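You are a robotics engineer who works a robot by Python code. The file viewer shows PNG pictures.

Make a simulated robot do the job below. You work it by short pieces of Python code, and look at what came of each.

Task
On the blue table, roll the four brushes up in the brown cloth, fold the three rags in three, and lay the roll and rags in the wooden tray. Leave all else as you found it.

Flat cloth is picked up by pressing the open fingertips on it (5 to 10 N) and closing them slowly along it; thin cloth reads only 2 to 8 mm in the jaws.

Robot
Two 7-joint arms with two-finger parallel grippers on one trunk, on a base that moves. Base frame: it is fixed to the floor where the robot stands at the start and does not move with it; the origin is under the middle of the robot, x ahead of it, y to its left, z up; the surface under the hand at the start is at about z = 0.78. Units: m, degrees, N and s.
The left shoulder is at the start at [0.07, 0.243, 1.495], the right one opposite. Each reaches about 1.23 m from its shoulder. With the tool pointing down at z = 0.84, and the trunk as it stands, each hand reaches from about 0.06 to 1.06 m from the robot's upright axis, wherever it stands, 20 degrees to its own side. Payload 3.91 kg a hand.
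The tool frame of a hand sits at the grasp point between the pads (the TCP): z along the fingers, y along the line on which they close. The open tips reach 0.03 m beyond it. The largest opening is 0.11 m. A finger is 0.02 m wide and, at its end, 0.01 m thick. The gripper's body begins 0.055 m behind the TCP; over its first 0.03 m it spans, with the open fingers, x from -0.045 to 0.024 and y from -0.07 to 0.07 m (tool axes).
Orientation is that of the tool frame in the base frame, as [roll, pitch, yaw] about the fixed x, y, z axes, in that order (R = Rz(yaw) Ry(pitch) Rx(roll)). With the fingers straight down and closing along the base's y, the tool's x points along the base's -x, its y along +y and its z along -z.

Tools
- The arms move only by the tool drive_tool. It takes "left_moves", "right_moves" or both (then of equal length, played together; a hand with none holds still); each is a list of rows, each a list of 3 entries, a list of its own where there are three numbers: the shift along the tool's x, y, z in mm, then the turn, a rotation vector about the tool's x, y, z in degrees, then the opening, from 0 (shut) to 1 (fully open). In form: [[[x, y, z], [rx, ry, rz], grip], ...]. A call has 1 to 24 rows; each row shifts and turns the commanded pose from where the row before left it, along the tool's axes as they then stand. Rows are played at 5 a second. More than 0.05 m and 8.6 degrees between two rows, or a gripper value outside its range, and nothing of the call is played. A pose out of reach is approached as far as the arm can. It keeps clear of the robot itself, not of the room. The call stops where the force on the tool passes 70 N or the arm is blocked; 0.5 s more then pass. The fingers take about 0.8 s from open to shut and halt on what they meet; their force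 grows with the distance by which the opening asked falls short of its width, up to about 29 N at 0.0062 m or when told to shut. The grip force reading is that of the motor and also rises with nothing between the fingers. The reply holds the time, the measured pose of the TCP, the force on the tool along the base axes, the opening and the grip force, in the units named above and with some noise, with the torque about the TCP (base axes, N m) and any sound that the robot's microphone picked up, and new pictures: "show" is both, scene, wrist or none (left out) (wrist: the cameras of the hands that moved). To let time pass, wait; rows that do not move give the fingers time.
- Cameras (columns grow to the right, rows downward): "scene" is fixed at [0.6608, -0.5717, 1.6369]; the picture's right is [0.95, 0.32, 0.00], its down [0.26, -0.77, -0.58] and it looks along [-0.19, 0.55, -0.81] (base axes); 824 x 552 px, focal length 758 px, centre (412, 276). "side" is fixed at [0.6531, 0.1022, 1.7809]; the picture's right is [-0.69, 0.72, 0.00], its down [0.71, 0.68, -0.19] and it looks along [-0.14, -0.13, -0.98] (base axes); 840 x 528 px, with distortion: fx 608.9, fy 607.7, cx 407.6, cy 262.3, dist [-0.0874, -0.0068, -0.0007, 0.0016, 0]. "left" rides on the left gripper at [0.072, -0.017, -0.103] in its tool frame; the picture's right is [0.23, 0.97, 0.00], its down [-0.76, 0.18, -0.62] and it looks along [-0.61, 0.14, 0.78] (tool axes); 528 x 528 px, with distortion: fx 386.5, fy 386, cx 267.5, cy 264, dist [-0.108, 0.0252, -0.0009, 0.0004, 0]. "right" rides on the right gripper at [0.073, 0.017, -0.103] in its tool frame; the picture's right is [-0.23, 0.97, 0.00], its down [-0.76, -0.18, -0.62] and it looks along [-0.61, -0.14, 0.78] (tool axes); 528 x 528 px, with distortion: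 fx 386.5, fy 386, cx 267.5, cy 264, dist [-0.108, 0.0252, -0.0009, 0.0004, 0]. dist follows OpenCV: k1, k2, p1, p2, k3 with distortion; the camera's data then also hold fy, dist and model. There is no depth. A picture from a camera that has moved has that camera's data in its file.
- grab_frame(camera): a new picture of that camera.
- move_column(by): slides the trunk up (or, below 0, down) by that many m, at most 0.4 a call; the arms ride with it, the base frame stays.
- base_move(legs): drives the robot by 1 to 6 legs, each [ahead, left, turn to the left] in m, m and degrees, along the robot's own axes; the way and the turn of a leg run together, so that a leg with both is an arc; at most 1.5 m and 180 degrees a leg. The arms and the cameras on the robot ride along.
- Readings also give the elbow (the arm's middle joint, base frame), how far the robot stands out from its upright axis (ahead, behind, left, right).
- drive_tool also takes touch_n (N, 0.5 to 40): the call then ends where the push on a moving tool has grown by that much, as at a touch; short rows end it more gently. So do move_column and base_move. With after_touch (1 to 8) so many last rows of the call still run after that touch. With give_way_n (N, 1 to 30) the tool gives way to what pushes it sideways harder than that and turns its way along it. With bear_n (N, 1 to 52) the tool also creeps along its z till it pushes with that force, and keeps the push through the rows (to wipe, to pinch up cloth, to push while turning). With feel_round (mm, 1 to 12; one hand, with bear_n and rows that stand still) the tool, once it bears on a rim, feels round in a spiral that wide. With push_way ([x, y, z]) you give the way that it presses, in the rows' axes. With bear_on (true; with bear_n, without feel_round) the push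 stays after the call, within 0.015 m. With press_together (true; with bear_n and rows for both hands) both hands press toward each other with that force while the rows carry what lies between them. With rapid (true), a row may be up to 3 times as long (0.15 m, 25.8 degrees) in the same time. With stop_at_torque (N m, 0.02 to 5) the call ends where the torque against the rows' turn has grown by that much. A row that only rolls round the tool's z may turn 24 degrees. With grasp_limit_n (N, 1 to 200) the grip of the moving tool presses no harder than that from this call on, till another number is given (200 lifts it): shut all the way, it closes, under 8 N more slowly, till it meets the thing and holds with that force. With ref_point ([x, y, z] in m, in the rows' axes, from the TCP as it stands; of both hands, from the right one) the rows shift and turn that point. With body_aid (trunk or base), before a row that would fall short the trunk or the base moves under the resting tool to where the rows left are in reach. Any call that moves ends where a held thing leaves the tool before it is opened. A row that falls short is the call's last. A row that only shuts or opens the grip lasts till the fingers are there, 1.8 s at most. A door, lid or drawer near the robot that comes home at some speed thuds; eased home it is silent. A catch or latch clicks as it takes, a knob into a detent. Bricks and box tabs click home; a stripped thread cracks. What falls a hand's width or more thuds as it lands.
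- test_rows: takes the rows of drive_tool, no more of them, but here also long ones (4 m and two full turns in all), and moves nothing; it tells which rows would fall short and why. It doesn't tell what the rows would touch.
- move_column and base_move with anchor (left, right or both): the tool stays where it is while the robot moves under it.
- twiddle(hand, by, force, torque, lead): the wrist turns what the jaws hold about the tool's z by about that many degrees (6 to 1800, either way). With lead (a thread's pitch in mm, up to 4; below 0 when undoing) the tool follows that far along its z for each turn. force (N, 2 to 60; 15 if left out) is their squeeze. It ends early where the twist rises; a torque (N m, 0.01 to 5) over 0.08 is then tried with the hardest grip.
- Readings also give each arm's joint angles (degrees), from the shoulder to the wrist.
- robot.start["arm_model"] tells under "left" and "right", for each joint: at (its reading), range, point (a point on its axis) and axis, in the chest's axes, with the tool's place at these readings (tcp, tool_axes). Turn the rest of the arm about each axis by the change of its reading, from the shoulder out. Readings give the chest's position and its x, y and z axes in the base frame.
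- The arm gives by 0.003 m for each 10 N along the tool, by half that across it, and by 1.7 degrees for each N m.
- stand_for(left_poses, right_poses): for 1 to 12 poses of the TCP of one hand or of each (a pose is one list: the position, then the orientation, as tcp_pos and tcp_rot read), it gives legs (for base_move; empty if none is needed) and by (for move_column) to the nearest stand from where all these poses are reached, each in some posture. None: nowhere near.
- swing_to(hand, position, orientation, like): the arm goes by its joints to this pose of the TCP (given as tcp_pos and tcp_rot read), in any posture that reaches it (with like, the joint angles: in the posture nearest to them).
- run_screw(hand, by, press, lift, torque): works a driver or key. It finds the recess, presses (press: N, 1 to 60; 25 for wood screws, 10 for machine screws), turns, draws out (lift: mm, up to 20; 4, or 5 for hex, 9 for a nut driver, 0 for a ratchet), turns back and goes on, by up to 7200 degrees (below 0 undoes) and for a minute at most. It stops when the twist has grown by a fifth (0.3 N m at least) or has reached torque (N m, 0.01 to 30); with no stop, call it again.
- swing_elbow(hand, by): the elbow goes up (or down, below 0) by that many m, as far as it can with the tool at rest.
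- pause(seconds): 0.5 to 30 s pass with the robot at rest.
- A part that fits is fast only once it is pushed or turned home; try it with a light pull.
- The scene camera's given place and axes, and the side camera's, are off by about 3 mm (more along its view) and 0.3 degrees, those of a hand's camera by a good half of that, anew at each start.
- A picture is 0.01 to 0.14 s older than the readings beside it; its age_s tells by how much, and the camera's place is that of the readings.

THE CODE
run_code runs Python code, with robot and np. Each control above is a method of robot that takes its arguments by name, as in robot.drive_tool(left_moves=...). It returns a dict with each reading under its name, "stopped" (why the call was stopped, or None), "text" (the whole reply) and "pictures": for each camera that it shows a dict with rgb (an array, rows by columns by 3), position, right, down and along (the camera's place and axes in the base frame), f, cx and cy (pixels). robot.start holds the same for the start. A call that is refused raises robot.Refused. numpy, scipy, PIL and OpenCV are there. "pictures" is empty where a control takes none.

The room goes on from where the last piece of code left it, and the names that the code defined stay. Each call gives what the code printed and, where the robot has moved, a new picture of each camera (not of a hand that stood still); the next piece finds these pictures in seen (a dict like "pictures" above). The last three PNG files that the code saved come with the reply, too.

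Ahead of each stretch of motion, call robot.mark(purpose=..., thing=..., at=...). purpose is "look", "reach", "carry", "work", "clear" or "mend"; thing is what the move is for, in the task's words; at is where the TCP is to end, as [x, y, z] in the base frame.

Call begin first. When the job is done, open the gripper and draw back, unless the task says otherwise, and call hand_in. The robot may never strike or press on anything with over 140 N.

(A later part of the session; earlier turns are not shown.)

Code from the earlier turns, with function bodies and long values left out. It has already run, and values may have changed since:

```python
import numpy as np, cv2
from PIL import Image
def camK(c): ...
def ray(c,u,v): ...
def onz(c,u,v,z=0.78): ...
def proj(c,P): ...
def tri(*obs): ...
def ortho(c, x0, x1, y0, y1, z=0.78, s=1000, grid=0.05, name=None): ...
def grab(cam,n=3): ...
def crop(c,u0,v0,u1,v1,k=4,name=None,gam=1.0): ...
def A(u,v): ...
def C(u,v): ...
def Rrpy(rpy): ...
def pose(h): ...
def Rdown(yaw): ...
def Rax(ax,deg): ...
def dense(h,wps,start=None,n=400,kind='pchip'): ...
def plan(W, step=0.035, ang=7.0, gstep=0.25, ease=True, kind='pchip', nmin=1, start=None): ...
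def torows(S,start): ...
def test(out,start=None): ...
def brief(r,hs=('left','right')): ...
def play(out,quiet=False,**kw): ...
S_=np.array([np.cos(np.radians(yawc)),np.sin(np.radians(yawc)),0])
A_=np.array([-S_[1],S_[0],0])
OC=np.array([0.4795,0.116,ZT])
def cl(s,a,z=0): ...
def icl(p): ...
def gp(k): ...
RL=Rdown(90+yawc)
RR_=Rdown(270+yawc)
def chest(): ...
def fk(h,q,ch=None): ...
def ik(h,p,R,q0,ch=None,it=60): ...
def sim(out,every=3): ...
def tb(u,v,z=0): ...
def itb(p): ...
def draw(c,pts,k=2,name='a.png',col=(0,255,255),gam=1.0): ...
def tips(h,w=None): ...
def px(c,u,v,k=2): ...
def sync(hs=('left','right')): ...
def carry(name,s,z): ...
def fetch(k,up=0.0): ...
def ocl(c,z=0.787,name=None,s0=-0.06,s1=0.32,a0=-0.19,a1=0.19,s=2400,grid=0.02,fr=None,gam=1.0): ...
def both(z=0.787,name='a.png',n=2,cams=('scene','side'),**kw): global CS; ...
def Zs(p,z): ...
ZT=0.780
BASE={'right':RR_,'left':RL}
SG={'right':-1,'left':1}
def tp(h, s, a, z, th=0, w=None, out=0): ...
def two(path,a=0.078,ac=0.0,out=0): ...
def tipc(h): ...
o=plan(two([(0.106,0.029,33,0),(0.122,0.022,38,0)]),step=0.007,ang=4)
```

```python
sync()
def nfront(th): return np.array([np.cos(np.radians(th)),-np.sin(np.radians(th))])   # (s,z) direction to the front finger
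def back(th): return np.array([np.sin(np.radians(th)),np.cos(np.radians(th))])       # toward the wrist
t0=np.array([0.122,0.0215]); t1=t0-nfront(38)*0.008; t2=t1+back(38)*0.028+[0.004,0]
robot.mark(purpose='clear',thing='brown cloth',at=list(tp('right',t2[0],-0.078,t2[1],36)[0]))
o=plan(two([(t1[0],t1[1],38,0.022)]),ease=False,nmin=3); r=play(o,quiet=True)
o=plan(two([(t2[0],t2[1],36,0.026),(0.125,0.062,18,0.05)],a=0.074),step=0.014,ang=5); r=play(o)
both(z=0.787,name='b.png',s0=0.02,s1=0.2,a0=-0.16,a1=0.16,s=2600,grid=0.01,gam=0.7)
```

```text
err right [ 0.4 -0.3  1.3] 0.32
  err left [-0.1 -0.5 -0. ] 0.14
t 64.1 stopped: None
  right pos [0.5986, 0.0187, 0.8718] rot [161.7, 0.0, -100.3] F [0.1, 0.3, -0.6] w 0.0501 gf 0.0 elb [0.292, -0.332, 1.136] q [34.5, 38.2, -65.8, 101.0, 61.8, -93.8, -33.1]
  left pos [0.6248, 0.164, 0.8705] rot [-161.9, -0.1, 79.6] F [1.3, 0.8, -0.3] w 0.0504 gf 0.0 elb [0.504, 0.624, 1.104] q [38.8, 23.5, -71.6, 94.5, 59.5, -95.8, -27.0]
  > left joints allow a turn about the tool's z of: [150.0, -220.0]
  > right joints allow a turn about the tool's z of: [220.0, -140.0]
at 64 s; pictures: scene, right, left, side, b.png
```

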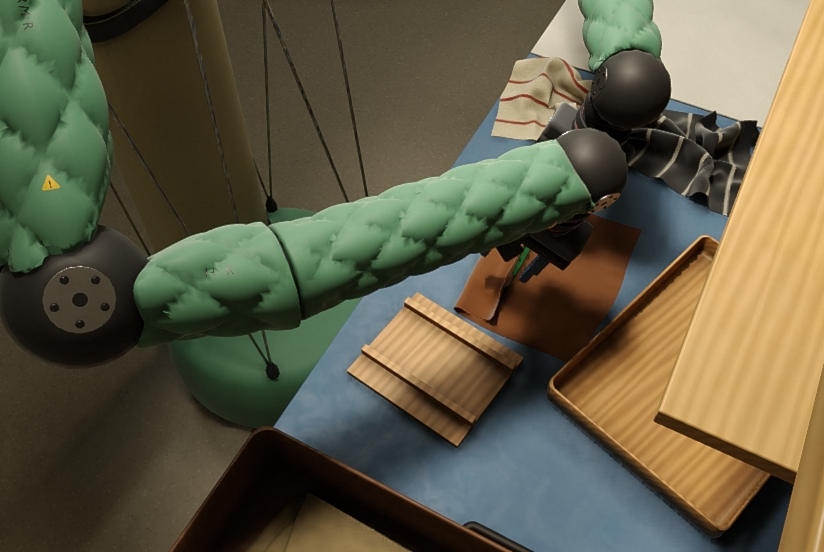

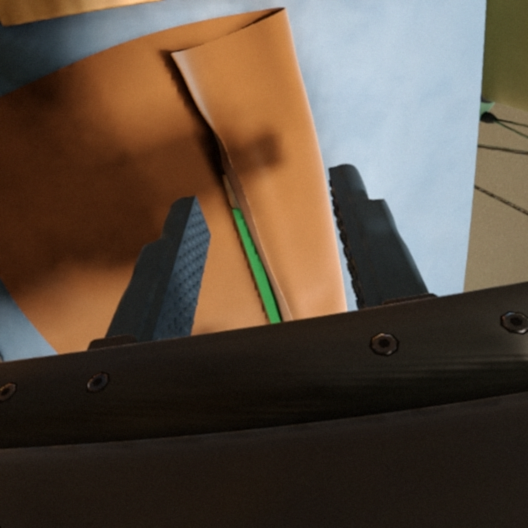

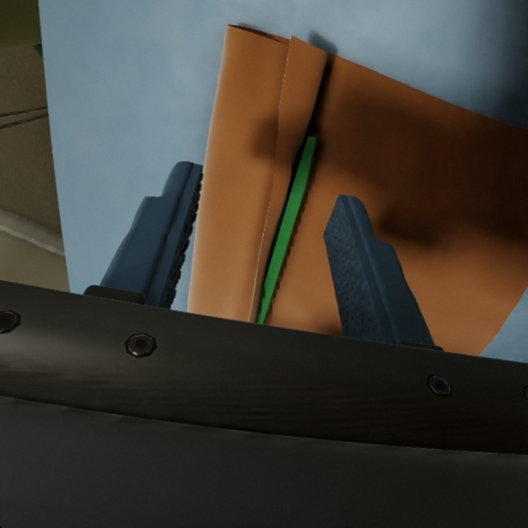

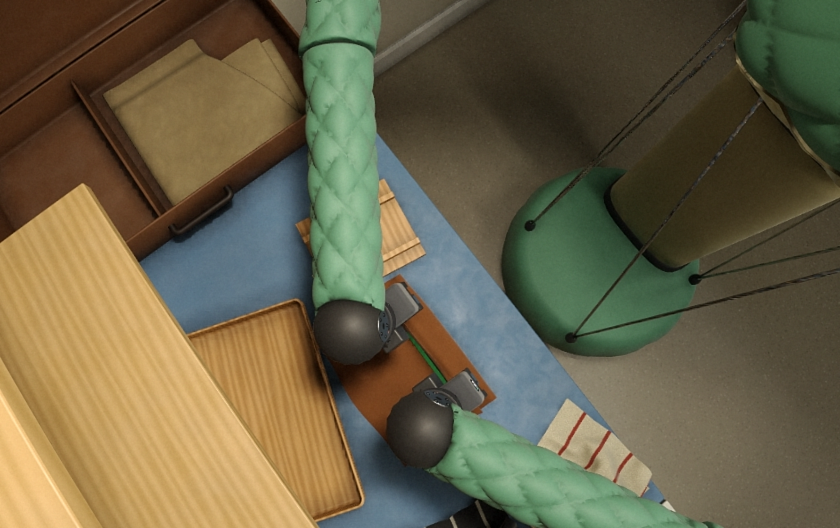

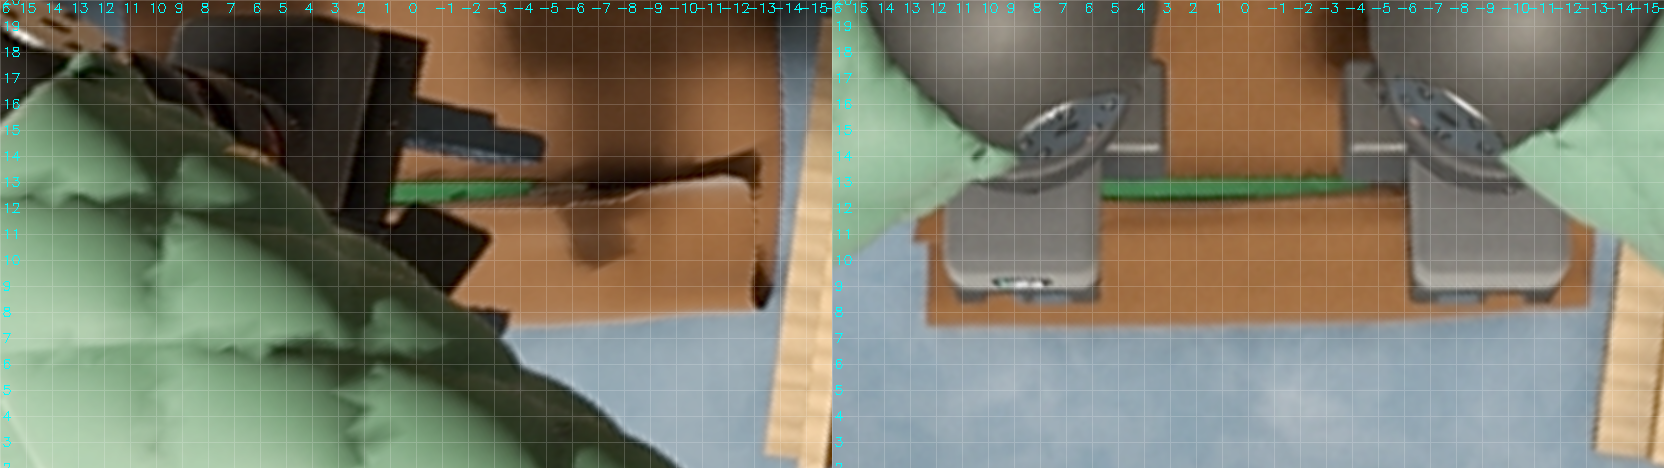

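```python
cL=grab('left',3); cR=grab('right',3)
Image.fromarray(np.hstack([crop(cL,160,0,400,340,3.4,gam=0.6),crop(cR,130,0,370,340,3.4,gam=0.9)])).save('a.png')
cS=grab('scene',3); crop(cS,440,220,560,340,8,'b.png',gam=0.7)
```

```text
at 64 s; pictures: a.png, b.png
```

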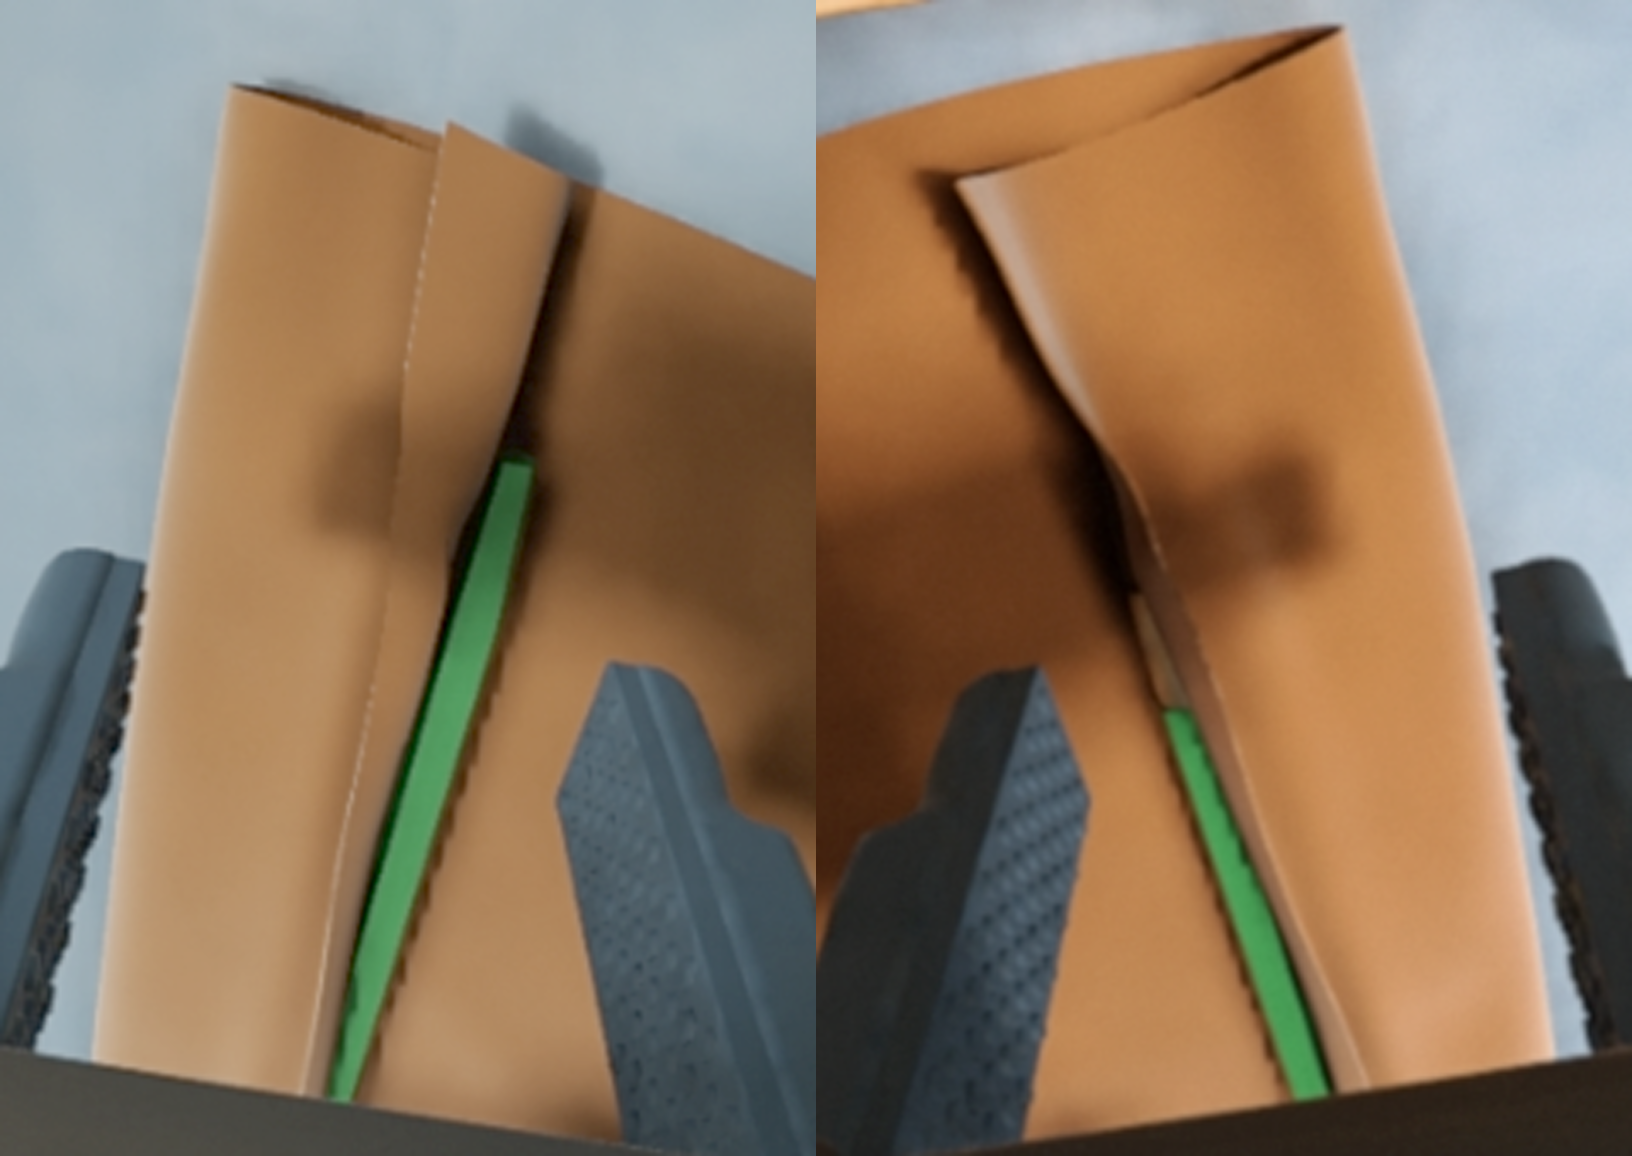

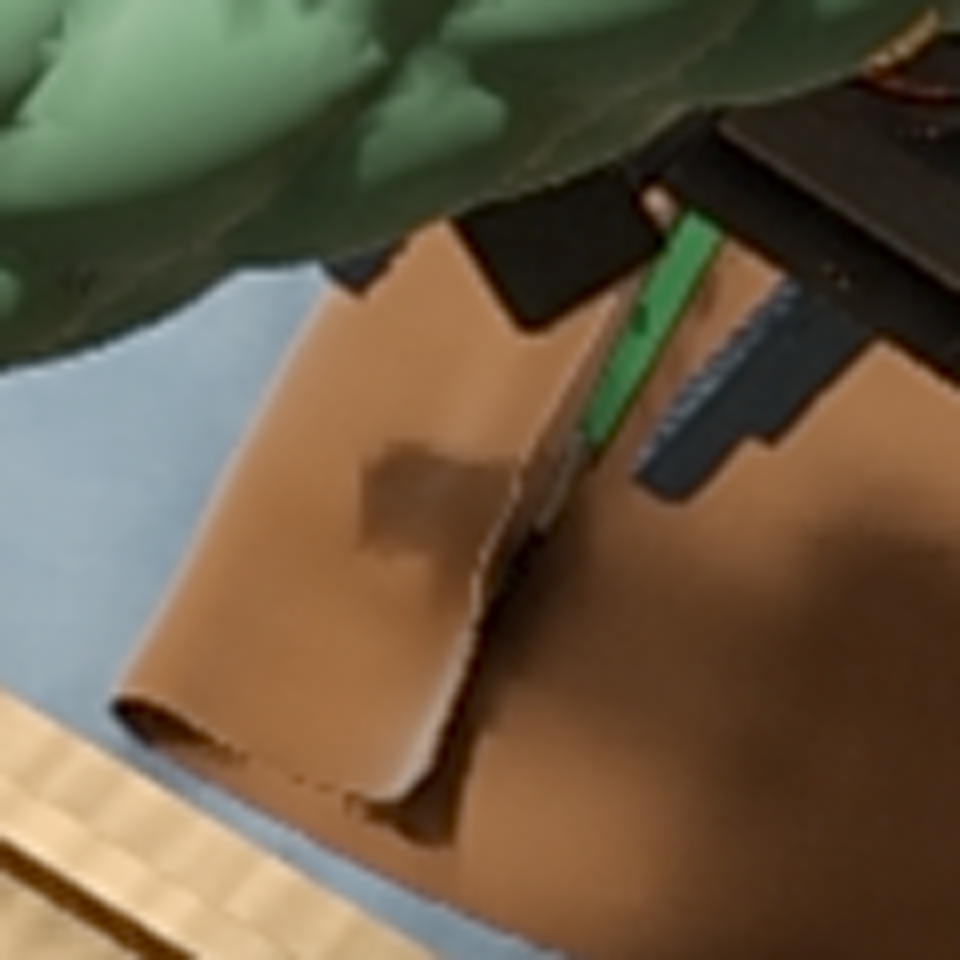

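```python
sync()
AH={'right':-0.050,'left':0.070}
def two2(path,out=4,hs=('right','left')):
    return {h:[tp(h,s,AH[h],z,th,w,out) for s,z,th,w in path] for h in hs}
robot.mark(purpose='work',thing='brown cloth',at=list(tp('right',0.104,AH['right'],0.004,0)[0]))
o1=plan(two2([(0.075,0.045,5,0.07),(0.056,0.026,0,0.072),(0.060,0.0175,0,0.072)]),step=0.018,ang=6)
st={h:o1[h][-1][:2] for h in o1}
test(o1); r=play(o1)
sync()
o=plan(two2([(0.104,0.0175,0,0.072)]),step=0.008); r=play(o)
print(tipc('left'),tipc('right'))
```

```text
every row is in reach
  err right [-0.2  0.1 -0.6] 0.14
  err left [-0.5  0.   0.1] 0.28
t 66.4 stopped: None
  right pos [0.5289, 0.054, 0.8268] rot [180.0, 4.1, -100.5] F [0.0, -0.4, -0.2] w 0.0711 gf 0.0 elb [0.22, -0.347, 1.115] q [25.6, 41.7, -68.8, 111.3, 40.1, -78.6, -24.7]
  left pos [0.551, 0.1761, 0.8275] rot [-180.0, 3.8, 79.4] F [1.4, 1.2, -0.2] w 0.0714 gf 0.0 elb [0.451, 0.678, 1.082] q [32.1, 28.8, -76.9, 105.9, 38.6, -82.6, -19.2]
  > left joints allow a turn about the tool's z of: [190.0, -220.0]
  > right joints allow a turn about the tool's z of: [250.0, -190.0]
  err right [ 0.6 -0.2  0.1] 0.14
  err left [ 0.3  0.2 -0.1] 0.38
t 68.4 stopped: None
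  right pos [0.573, 0.0458, 0.8275] rot [179.9, 4.1, -100.4] F [0.1, -0.1, -0.2] w 0.0711 gf 0.0 elb [0.243, -0.338, 1.116] q [28.1, 40.1, -67.8, 107.1, 42.7, -78.6, -27.7]
  left pos [0.5951, 0.1683, 0.8273] rot [179.9, 4.2, 79.9] F [1.4, 1.0, 0.1] w 0.0714 gf 0.1 elb [0.466, 0.665, 1.088] q [34.0, 27.5, -75.4, 101.7, 40.9, -81.5, -21.9]
  > left joints allow a turn about the tool's z of: [190.0, -220.0]
  > right joints allow a turn about the tool's z of: [250.0, -180.0]
[0.1043 0.0701 0.0174] [ 0.1046 -0.05    0.0176]
at 68 s; pictures: scene, right, left, side
```

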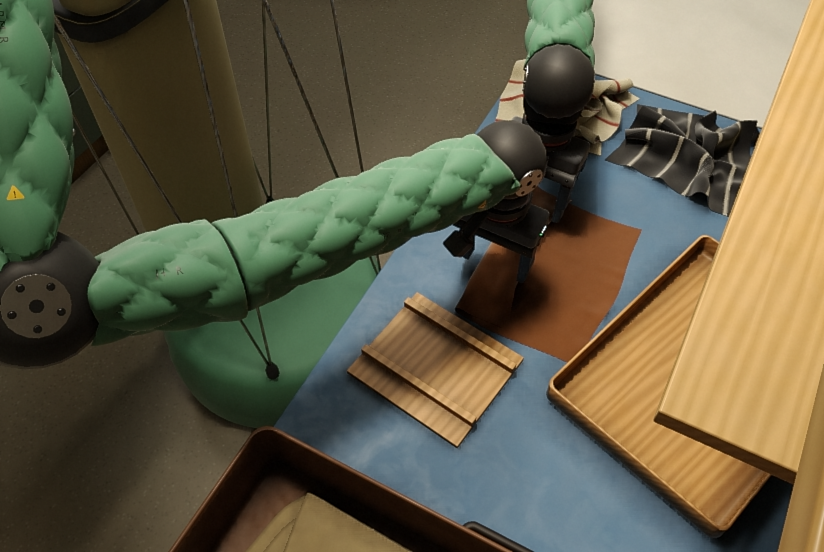

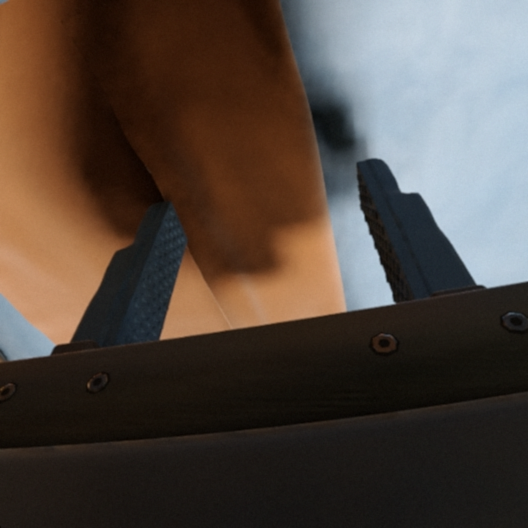

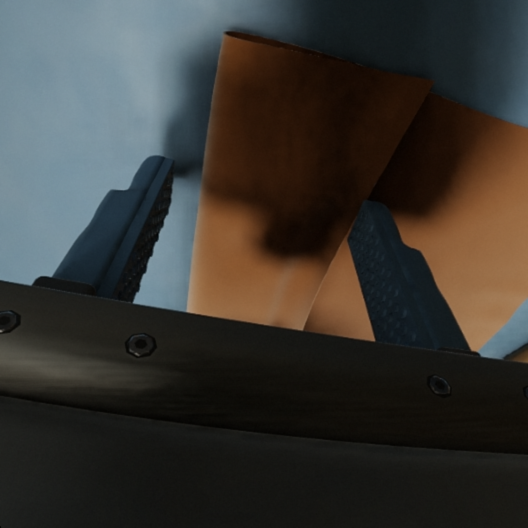

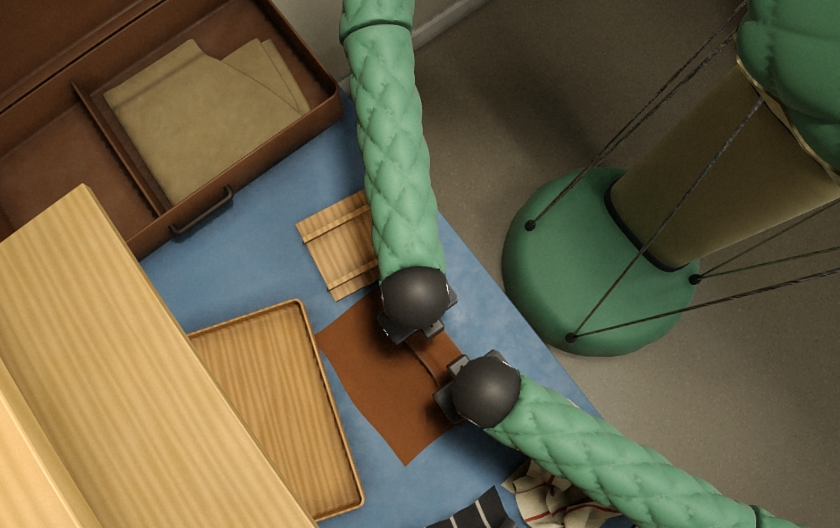

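```python
both(z=0.797,cams=('left','right'),s0=0.04,s1=0.18,a0=-0.14,a1=0.14,s=3000,grid=0.01,gam=0.6)
cL,cR=CS['left'],CS['right']
both(z=0.797,name='b.png',s0=0.04,s1=0.18,a0=-0.14,a1=0.14,s=3000,grid=0.01,gam=0.6)
Image.fromarray(np.hstack([crop(cL,260,100,460,350,4,gam=0.55),crop(cR,80,100,280,350,4,gam=0.6)])).save('c.png')
```

```text
at 68 s; pictures: a.png, b.png, c.png
```

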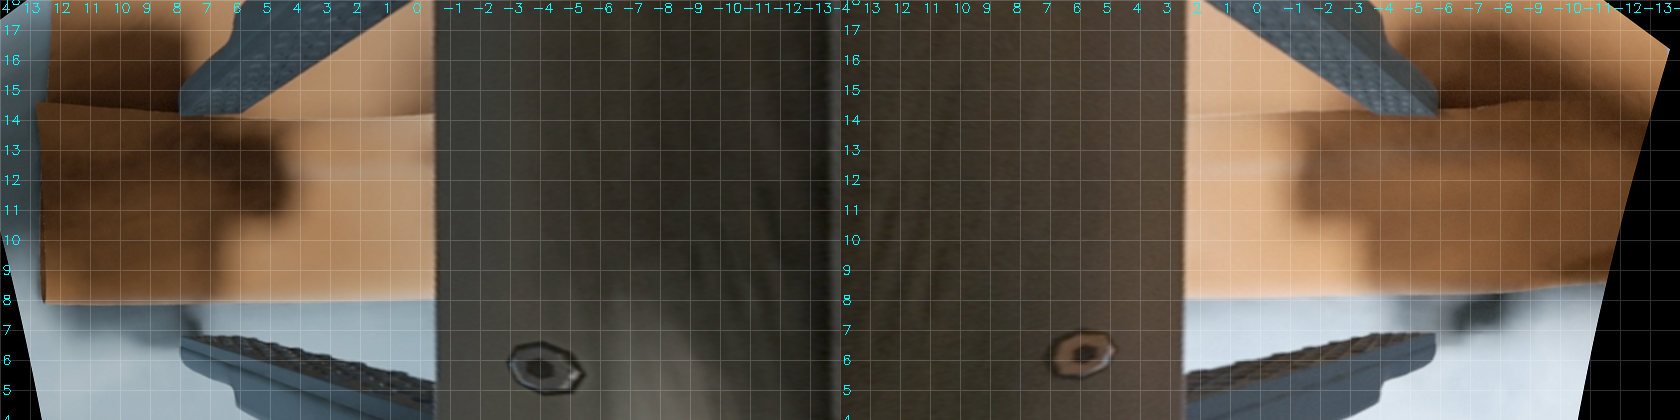

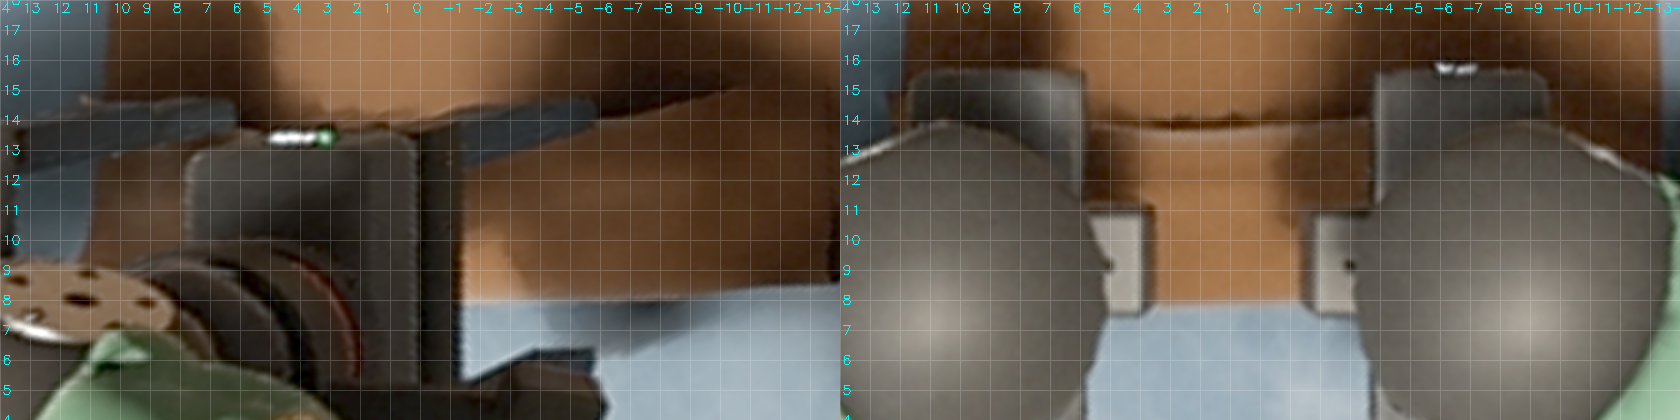

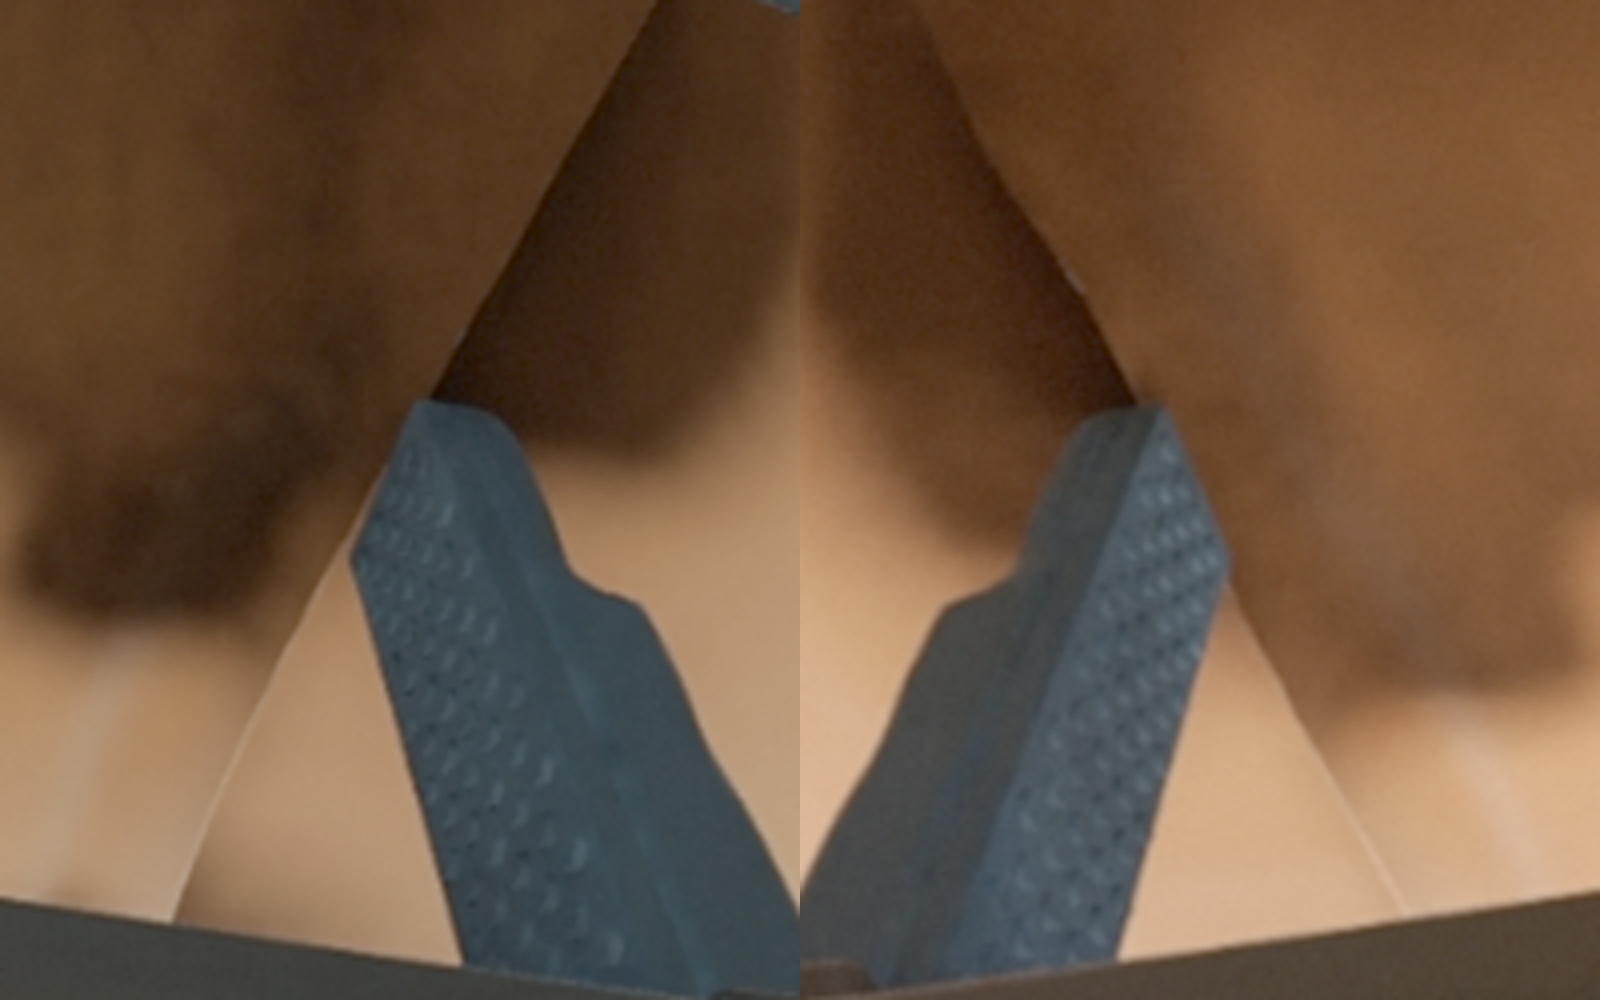

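```python
sync()
robot.mark(purpose='work',thing='brown cloth',at=list(tp('right',0.095,AH['right'],0.004,0)[0]))
o=plan(two2([(0.1008,0.015,0,0.070),(0.1025,0.009,0,0.065),(0.1045,0.004,0,0.060)]),step=0.004,ease=False); r=play(o,touch_n=7,grasp_limit_n=9)
print(tipc('left'),tipc('right'))
if not r['stopped']:
    o=plan(two2([(0.106,0.004,0,0.053),(0.095,0.004,0,0.028)]),gstep=0.035,ease=False,kind='lin')
    for h in o: o[h]+=[o[h][-1]]
    r=play(o)
```

```text
err right [-0.3 -0.3  0.1] 0.38
  err left [ 0.1 -0.  -0.2] 0.2
t 70.2 stopped: None
  right pos [0.5726, 0.0456, 0.814] rot [-179.7, 4.2, -100.5] F [0.0, -0.3, -0.1] w 0.0614 gf 0.3 elb [0.243, -0.336, 1.115] q [28.0, 39.9, -68.7, 105.8, 42.0, -76.9, -27.7]
  left pos [0.5954, 0.168, 0.8137] rot [-179.8, 4.0, 79.6] F [0.1, 0.1, 0.1] w 0.0597 gf 0.0 elb [0.464, 0.661, 1.086] q [33.7, 27.1, -75.8, 100.0, 40.7, -80.6, -22.8]
  > left joints allow a turn about the tool's z of: [190.0, -220.0]
  > right joints allow a turn about the tool's z of: [250.0, -180.0]
[0.1045 0.07   0.0038] [ 0.1044 -0.0502  0.0041]
  err right [-0.4  0.1 -0.5] 0.25
  err left [ 0.1  0.7 -0.5] 0.3
t 73.0 stopped: None
  right pos [0.5631, 0.0477, 0.8134] rot [-179.8, 4.1, -100.5] F [0.5, -0.1, 1.0] w 0.0274 gf 4.9 elb [0.238, -0.338, 1.115] q [27.5, 40.2, -68.9, 106.7, 41.4, -76.9, -27.0]
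  left pos [0.5861, 0.1705, 0.8134] rot [-179.7, 4.0, 79.6] F [0.2, -0.3, -0.1] w 0.0279 gf 0.0 elb [0.46, 0.665, 1.084] q [33.2, 27.4, -75.9, 100.9, 40.3, -80.7, -22.3]
  > left joints allow a turn about the tool's z of: [190.0, -220.0]
  > right joints allow a turn about the tool's z of: [250.0, -180.0]
at 73 s; pictures: scene, right, left, side
```

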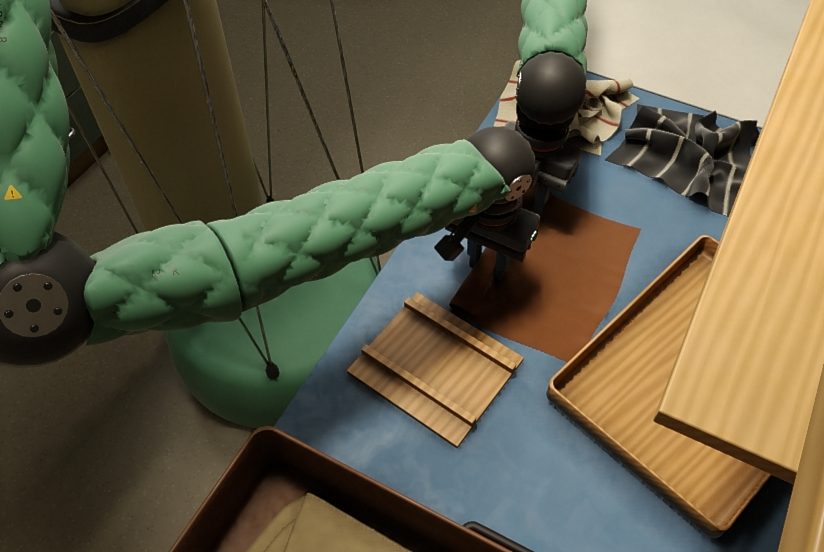

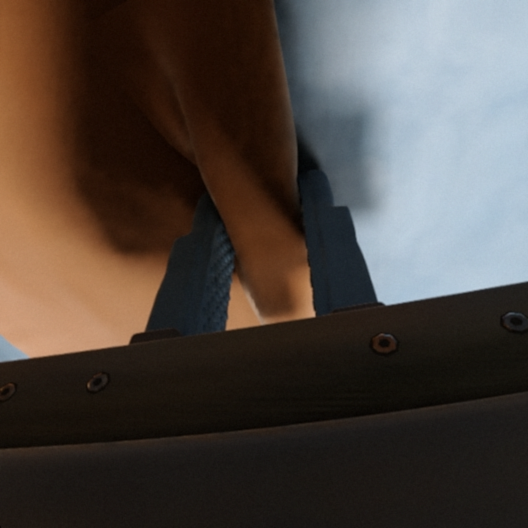

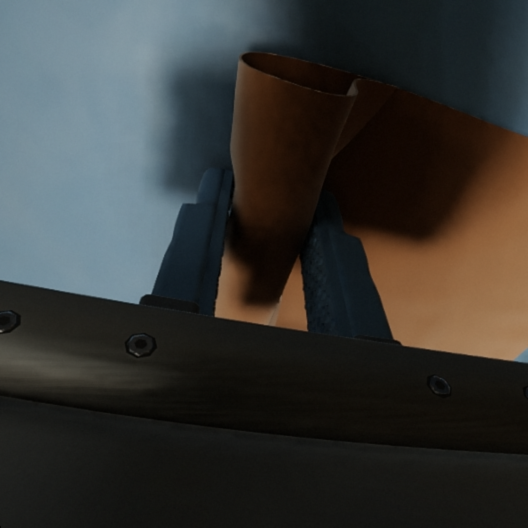

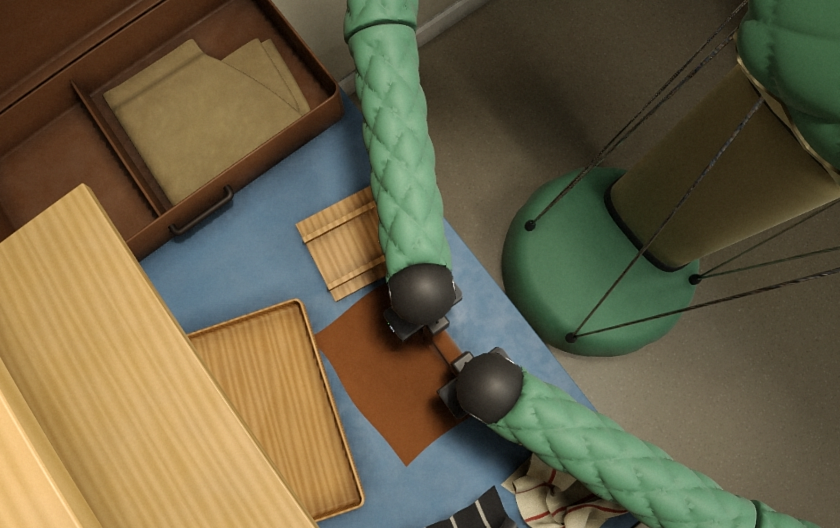

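```python
sync()
def bp(h,sc_,zc,th,w,d=0.011,a=None,out=4):
    t=np.array([sc_,zc])-d*back(th)
    return tp(h,t[0],AH[h] if a is None else a,t[1],th,w,out)
o=plan({'right':[(None,None,0.023)],'left':[(None,None,0.018)]},ease=False,nmin=3); r=play(o)
W={'right':0.023,'left':0.018}
o=plan({h:[bp(h,0.096,0.021,15,W[h]),bp(h,0.099,0.028,35,W[h]),bp(h,0.102,0.031,55,W[h])] for h in W},ang=5)
test(o)
```

```text
err right [0.5 0.2 0.5] 0.3
  err left [-0.2 -0.9  0.4] 0.4
t 79.2 stopped: stopped in row 3 (left hand): the held thing left the tool; the commanded pose is now the measured one
  right pos [0.5636, 0.0479, 0.8139] rot [-179.6, 3.9, -100.6] F [-0.1, 0.0, 0.0] w 0.0227 gf 0.3 elb [0.238, -0.337, 1.114] q [27.5, 40.1, -68.9, 106.7, 41.1, -77.2, -26.8]
  left pos [0.5859, 0.1696, 0.8138] rot [179.9, 4.0, 79.6] F [0.0, 0.2, 0.1] w 0.0179 gf 0.1 elb [0.46, 0.665, 1.084] q [33.1, 27.4, -76.0, 101.1, 39.8, -80.6, -22.1]
  > left joints allow a turn about the tool's z of: [190.0, -220.0]
  > right joints allow a turn about the tool's z of: [250.0, -180.0]
  > stopped in row 3 (left hand): the held thing left the tool; the commanded pose is now the measured one
every row is in reach
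at 80 s; pictures: scene, right, left, side
```

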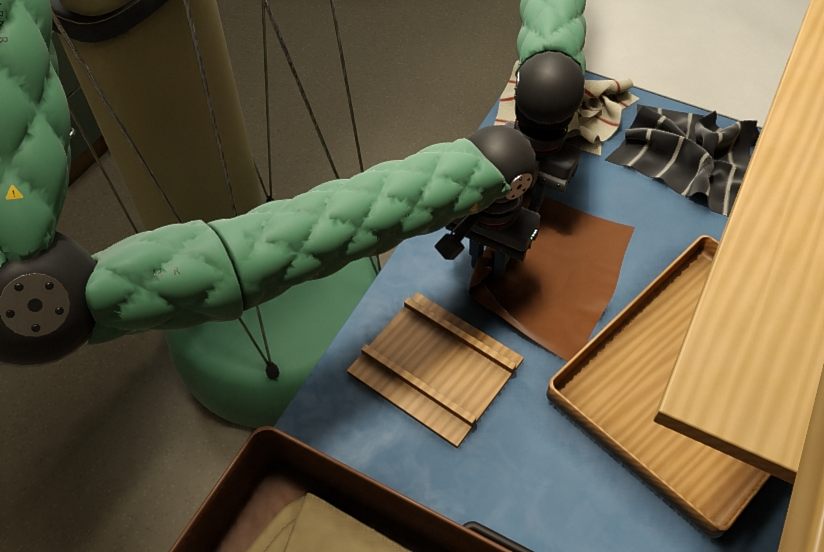

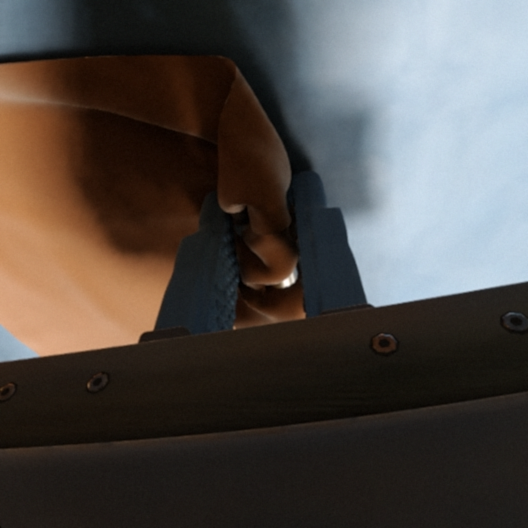

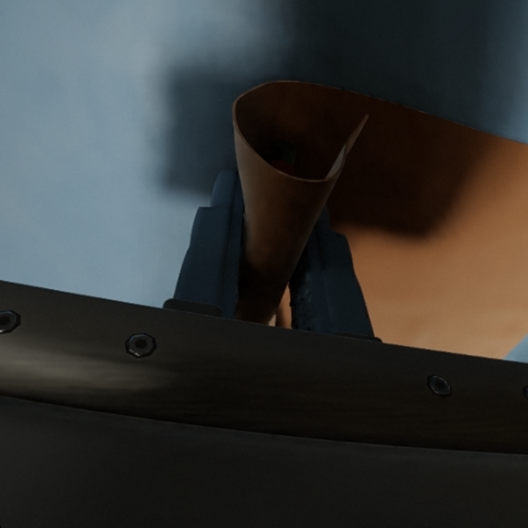

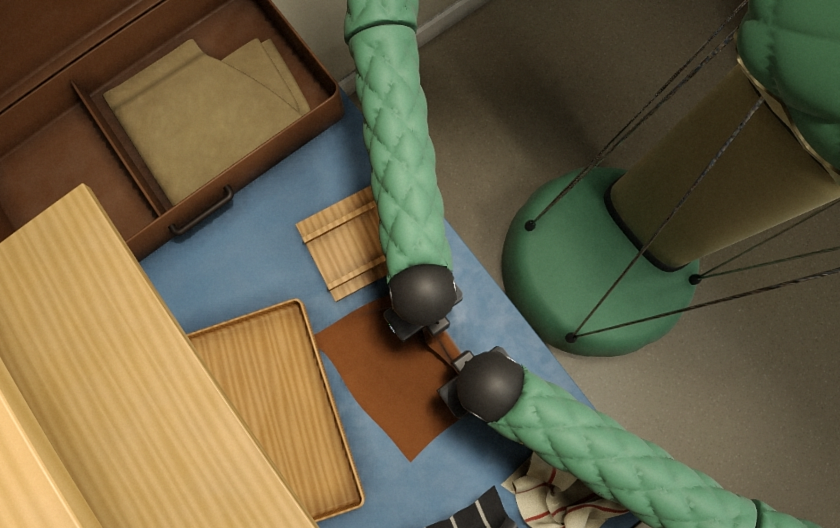

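```python
cL=grab('left',5); cR=grab('right',5); cS=grab('scene',5); cD=grab('side',4)
Image.fromarray(np.hstack([crop(cL,190,60,400,340,4,gam=0.45),crop(cR,150,40,360,320,4,gam=0.5)])).save('a.png')
crop(cS,440,170,650,370,6,'b.png',gam=0.5)
crop(cD,300,270,520,470,5,'c.png',gam=0.6)
```

```text
at 80 s; pictures: a.png, b.png, c.png
```

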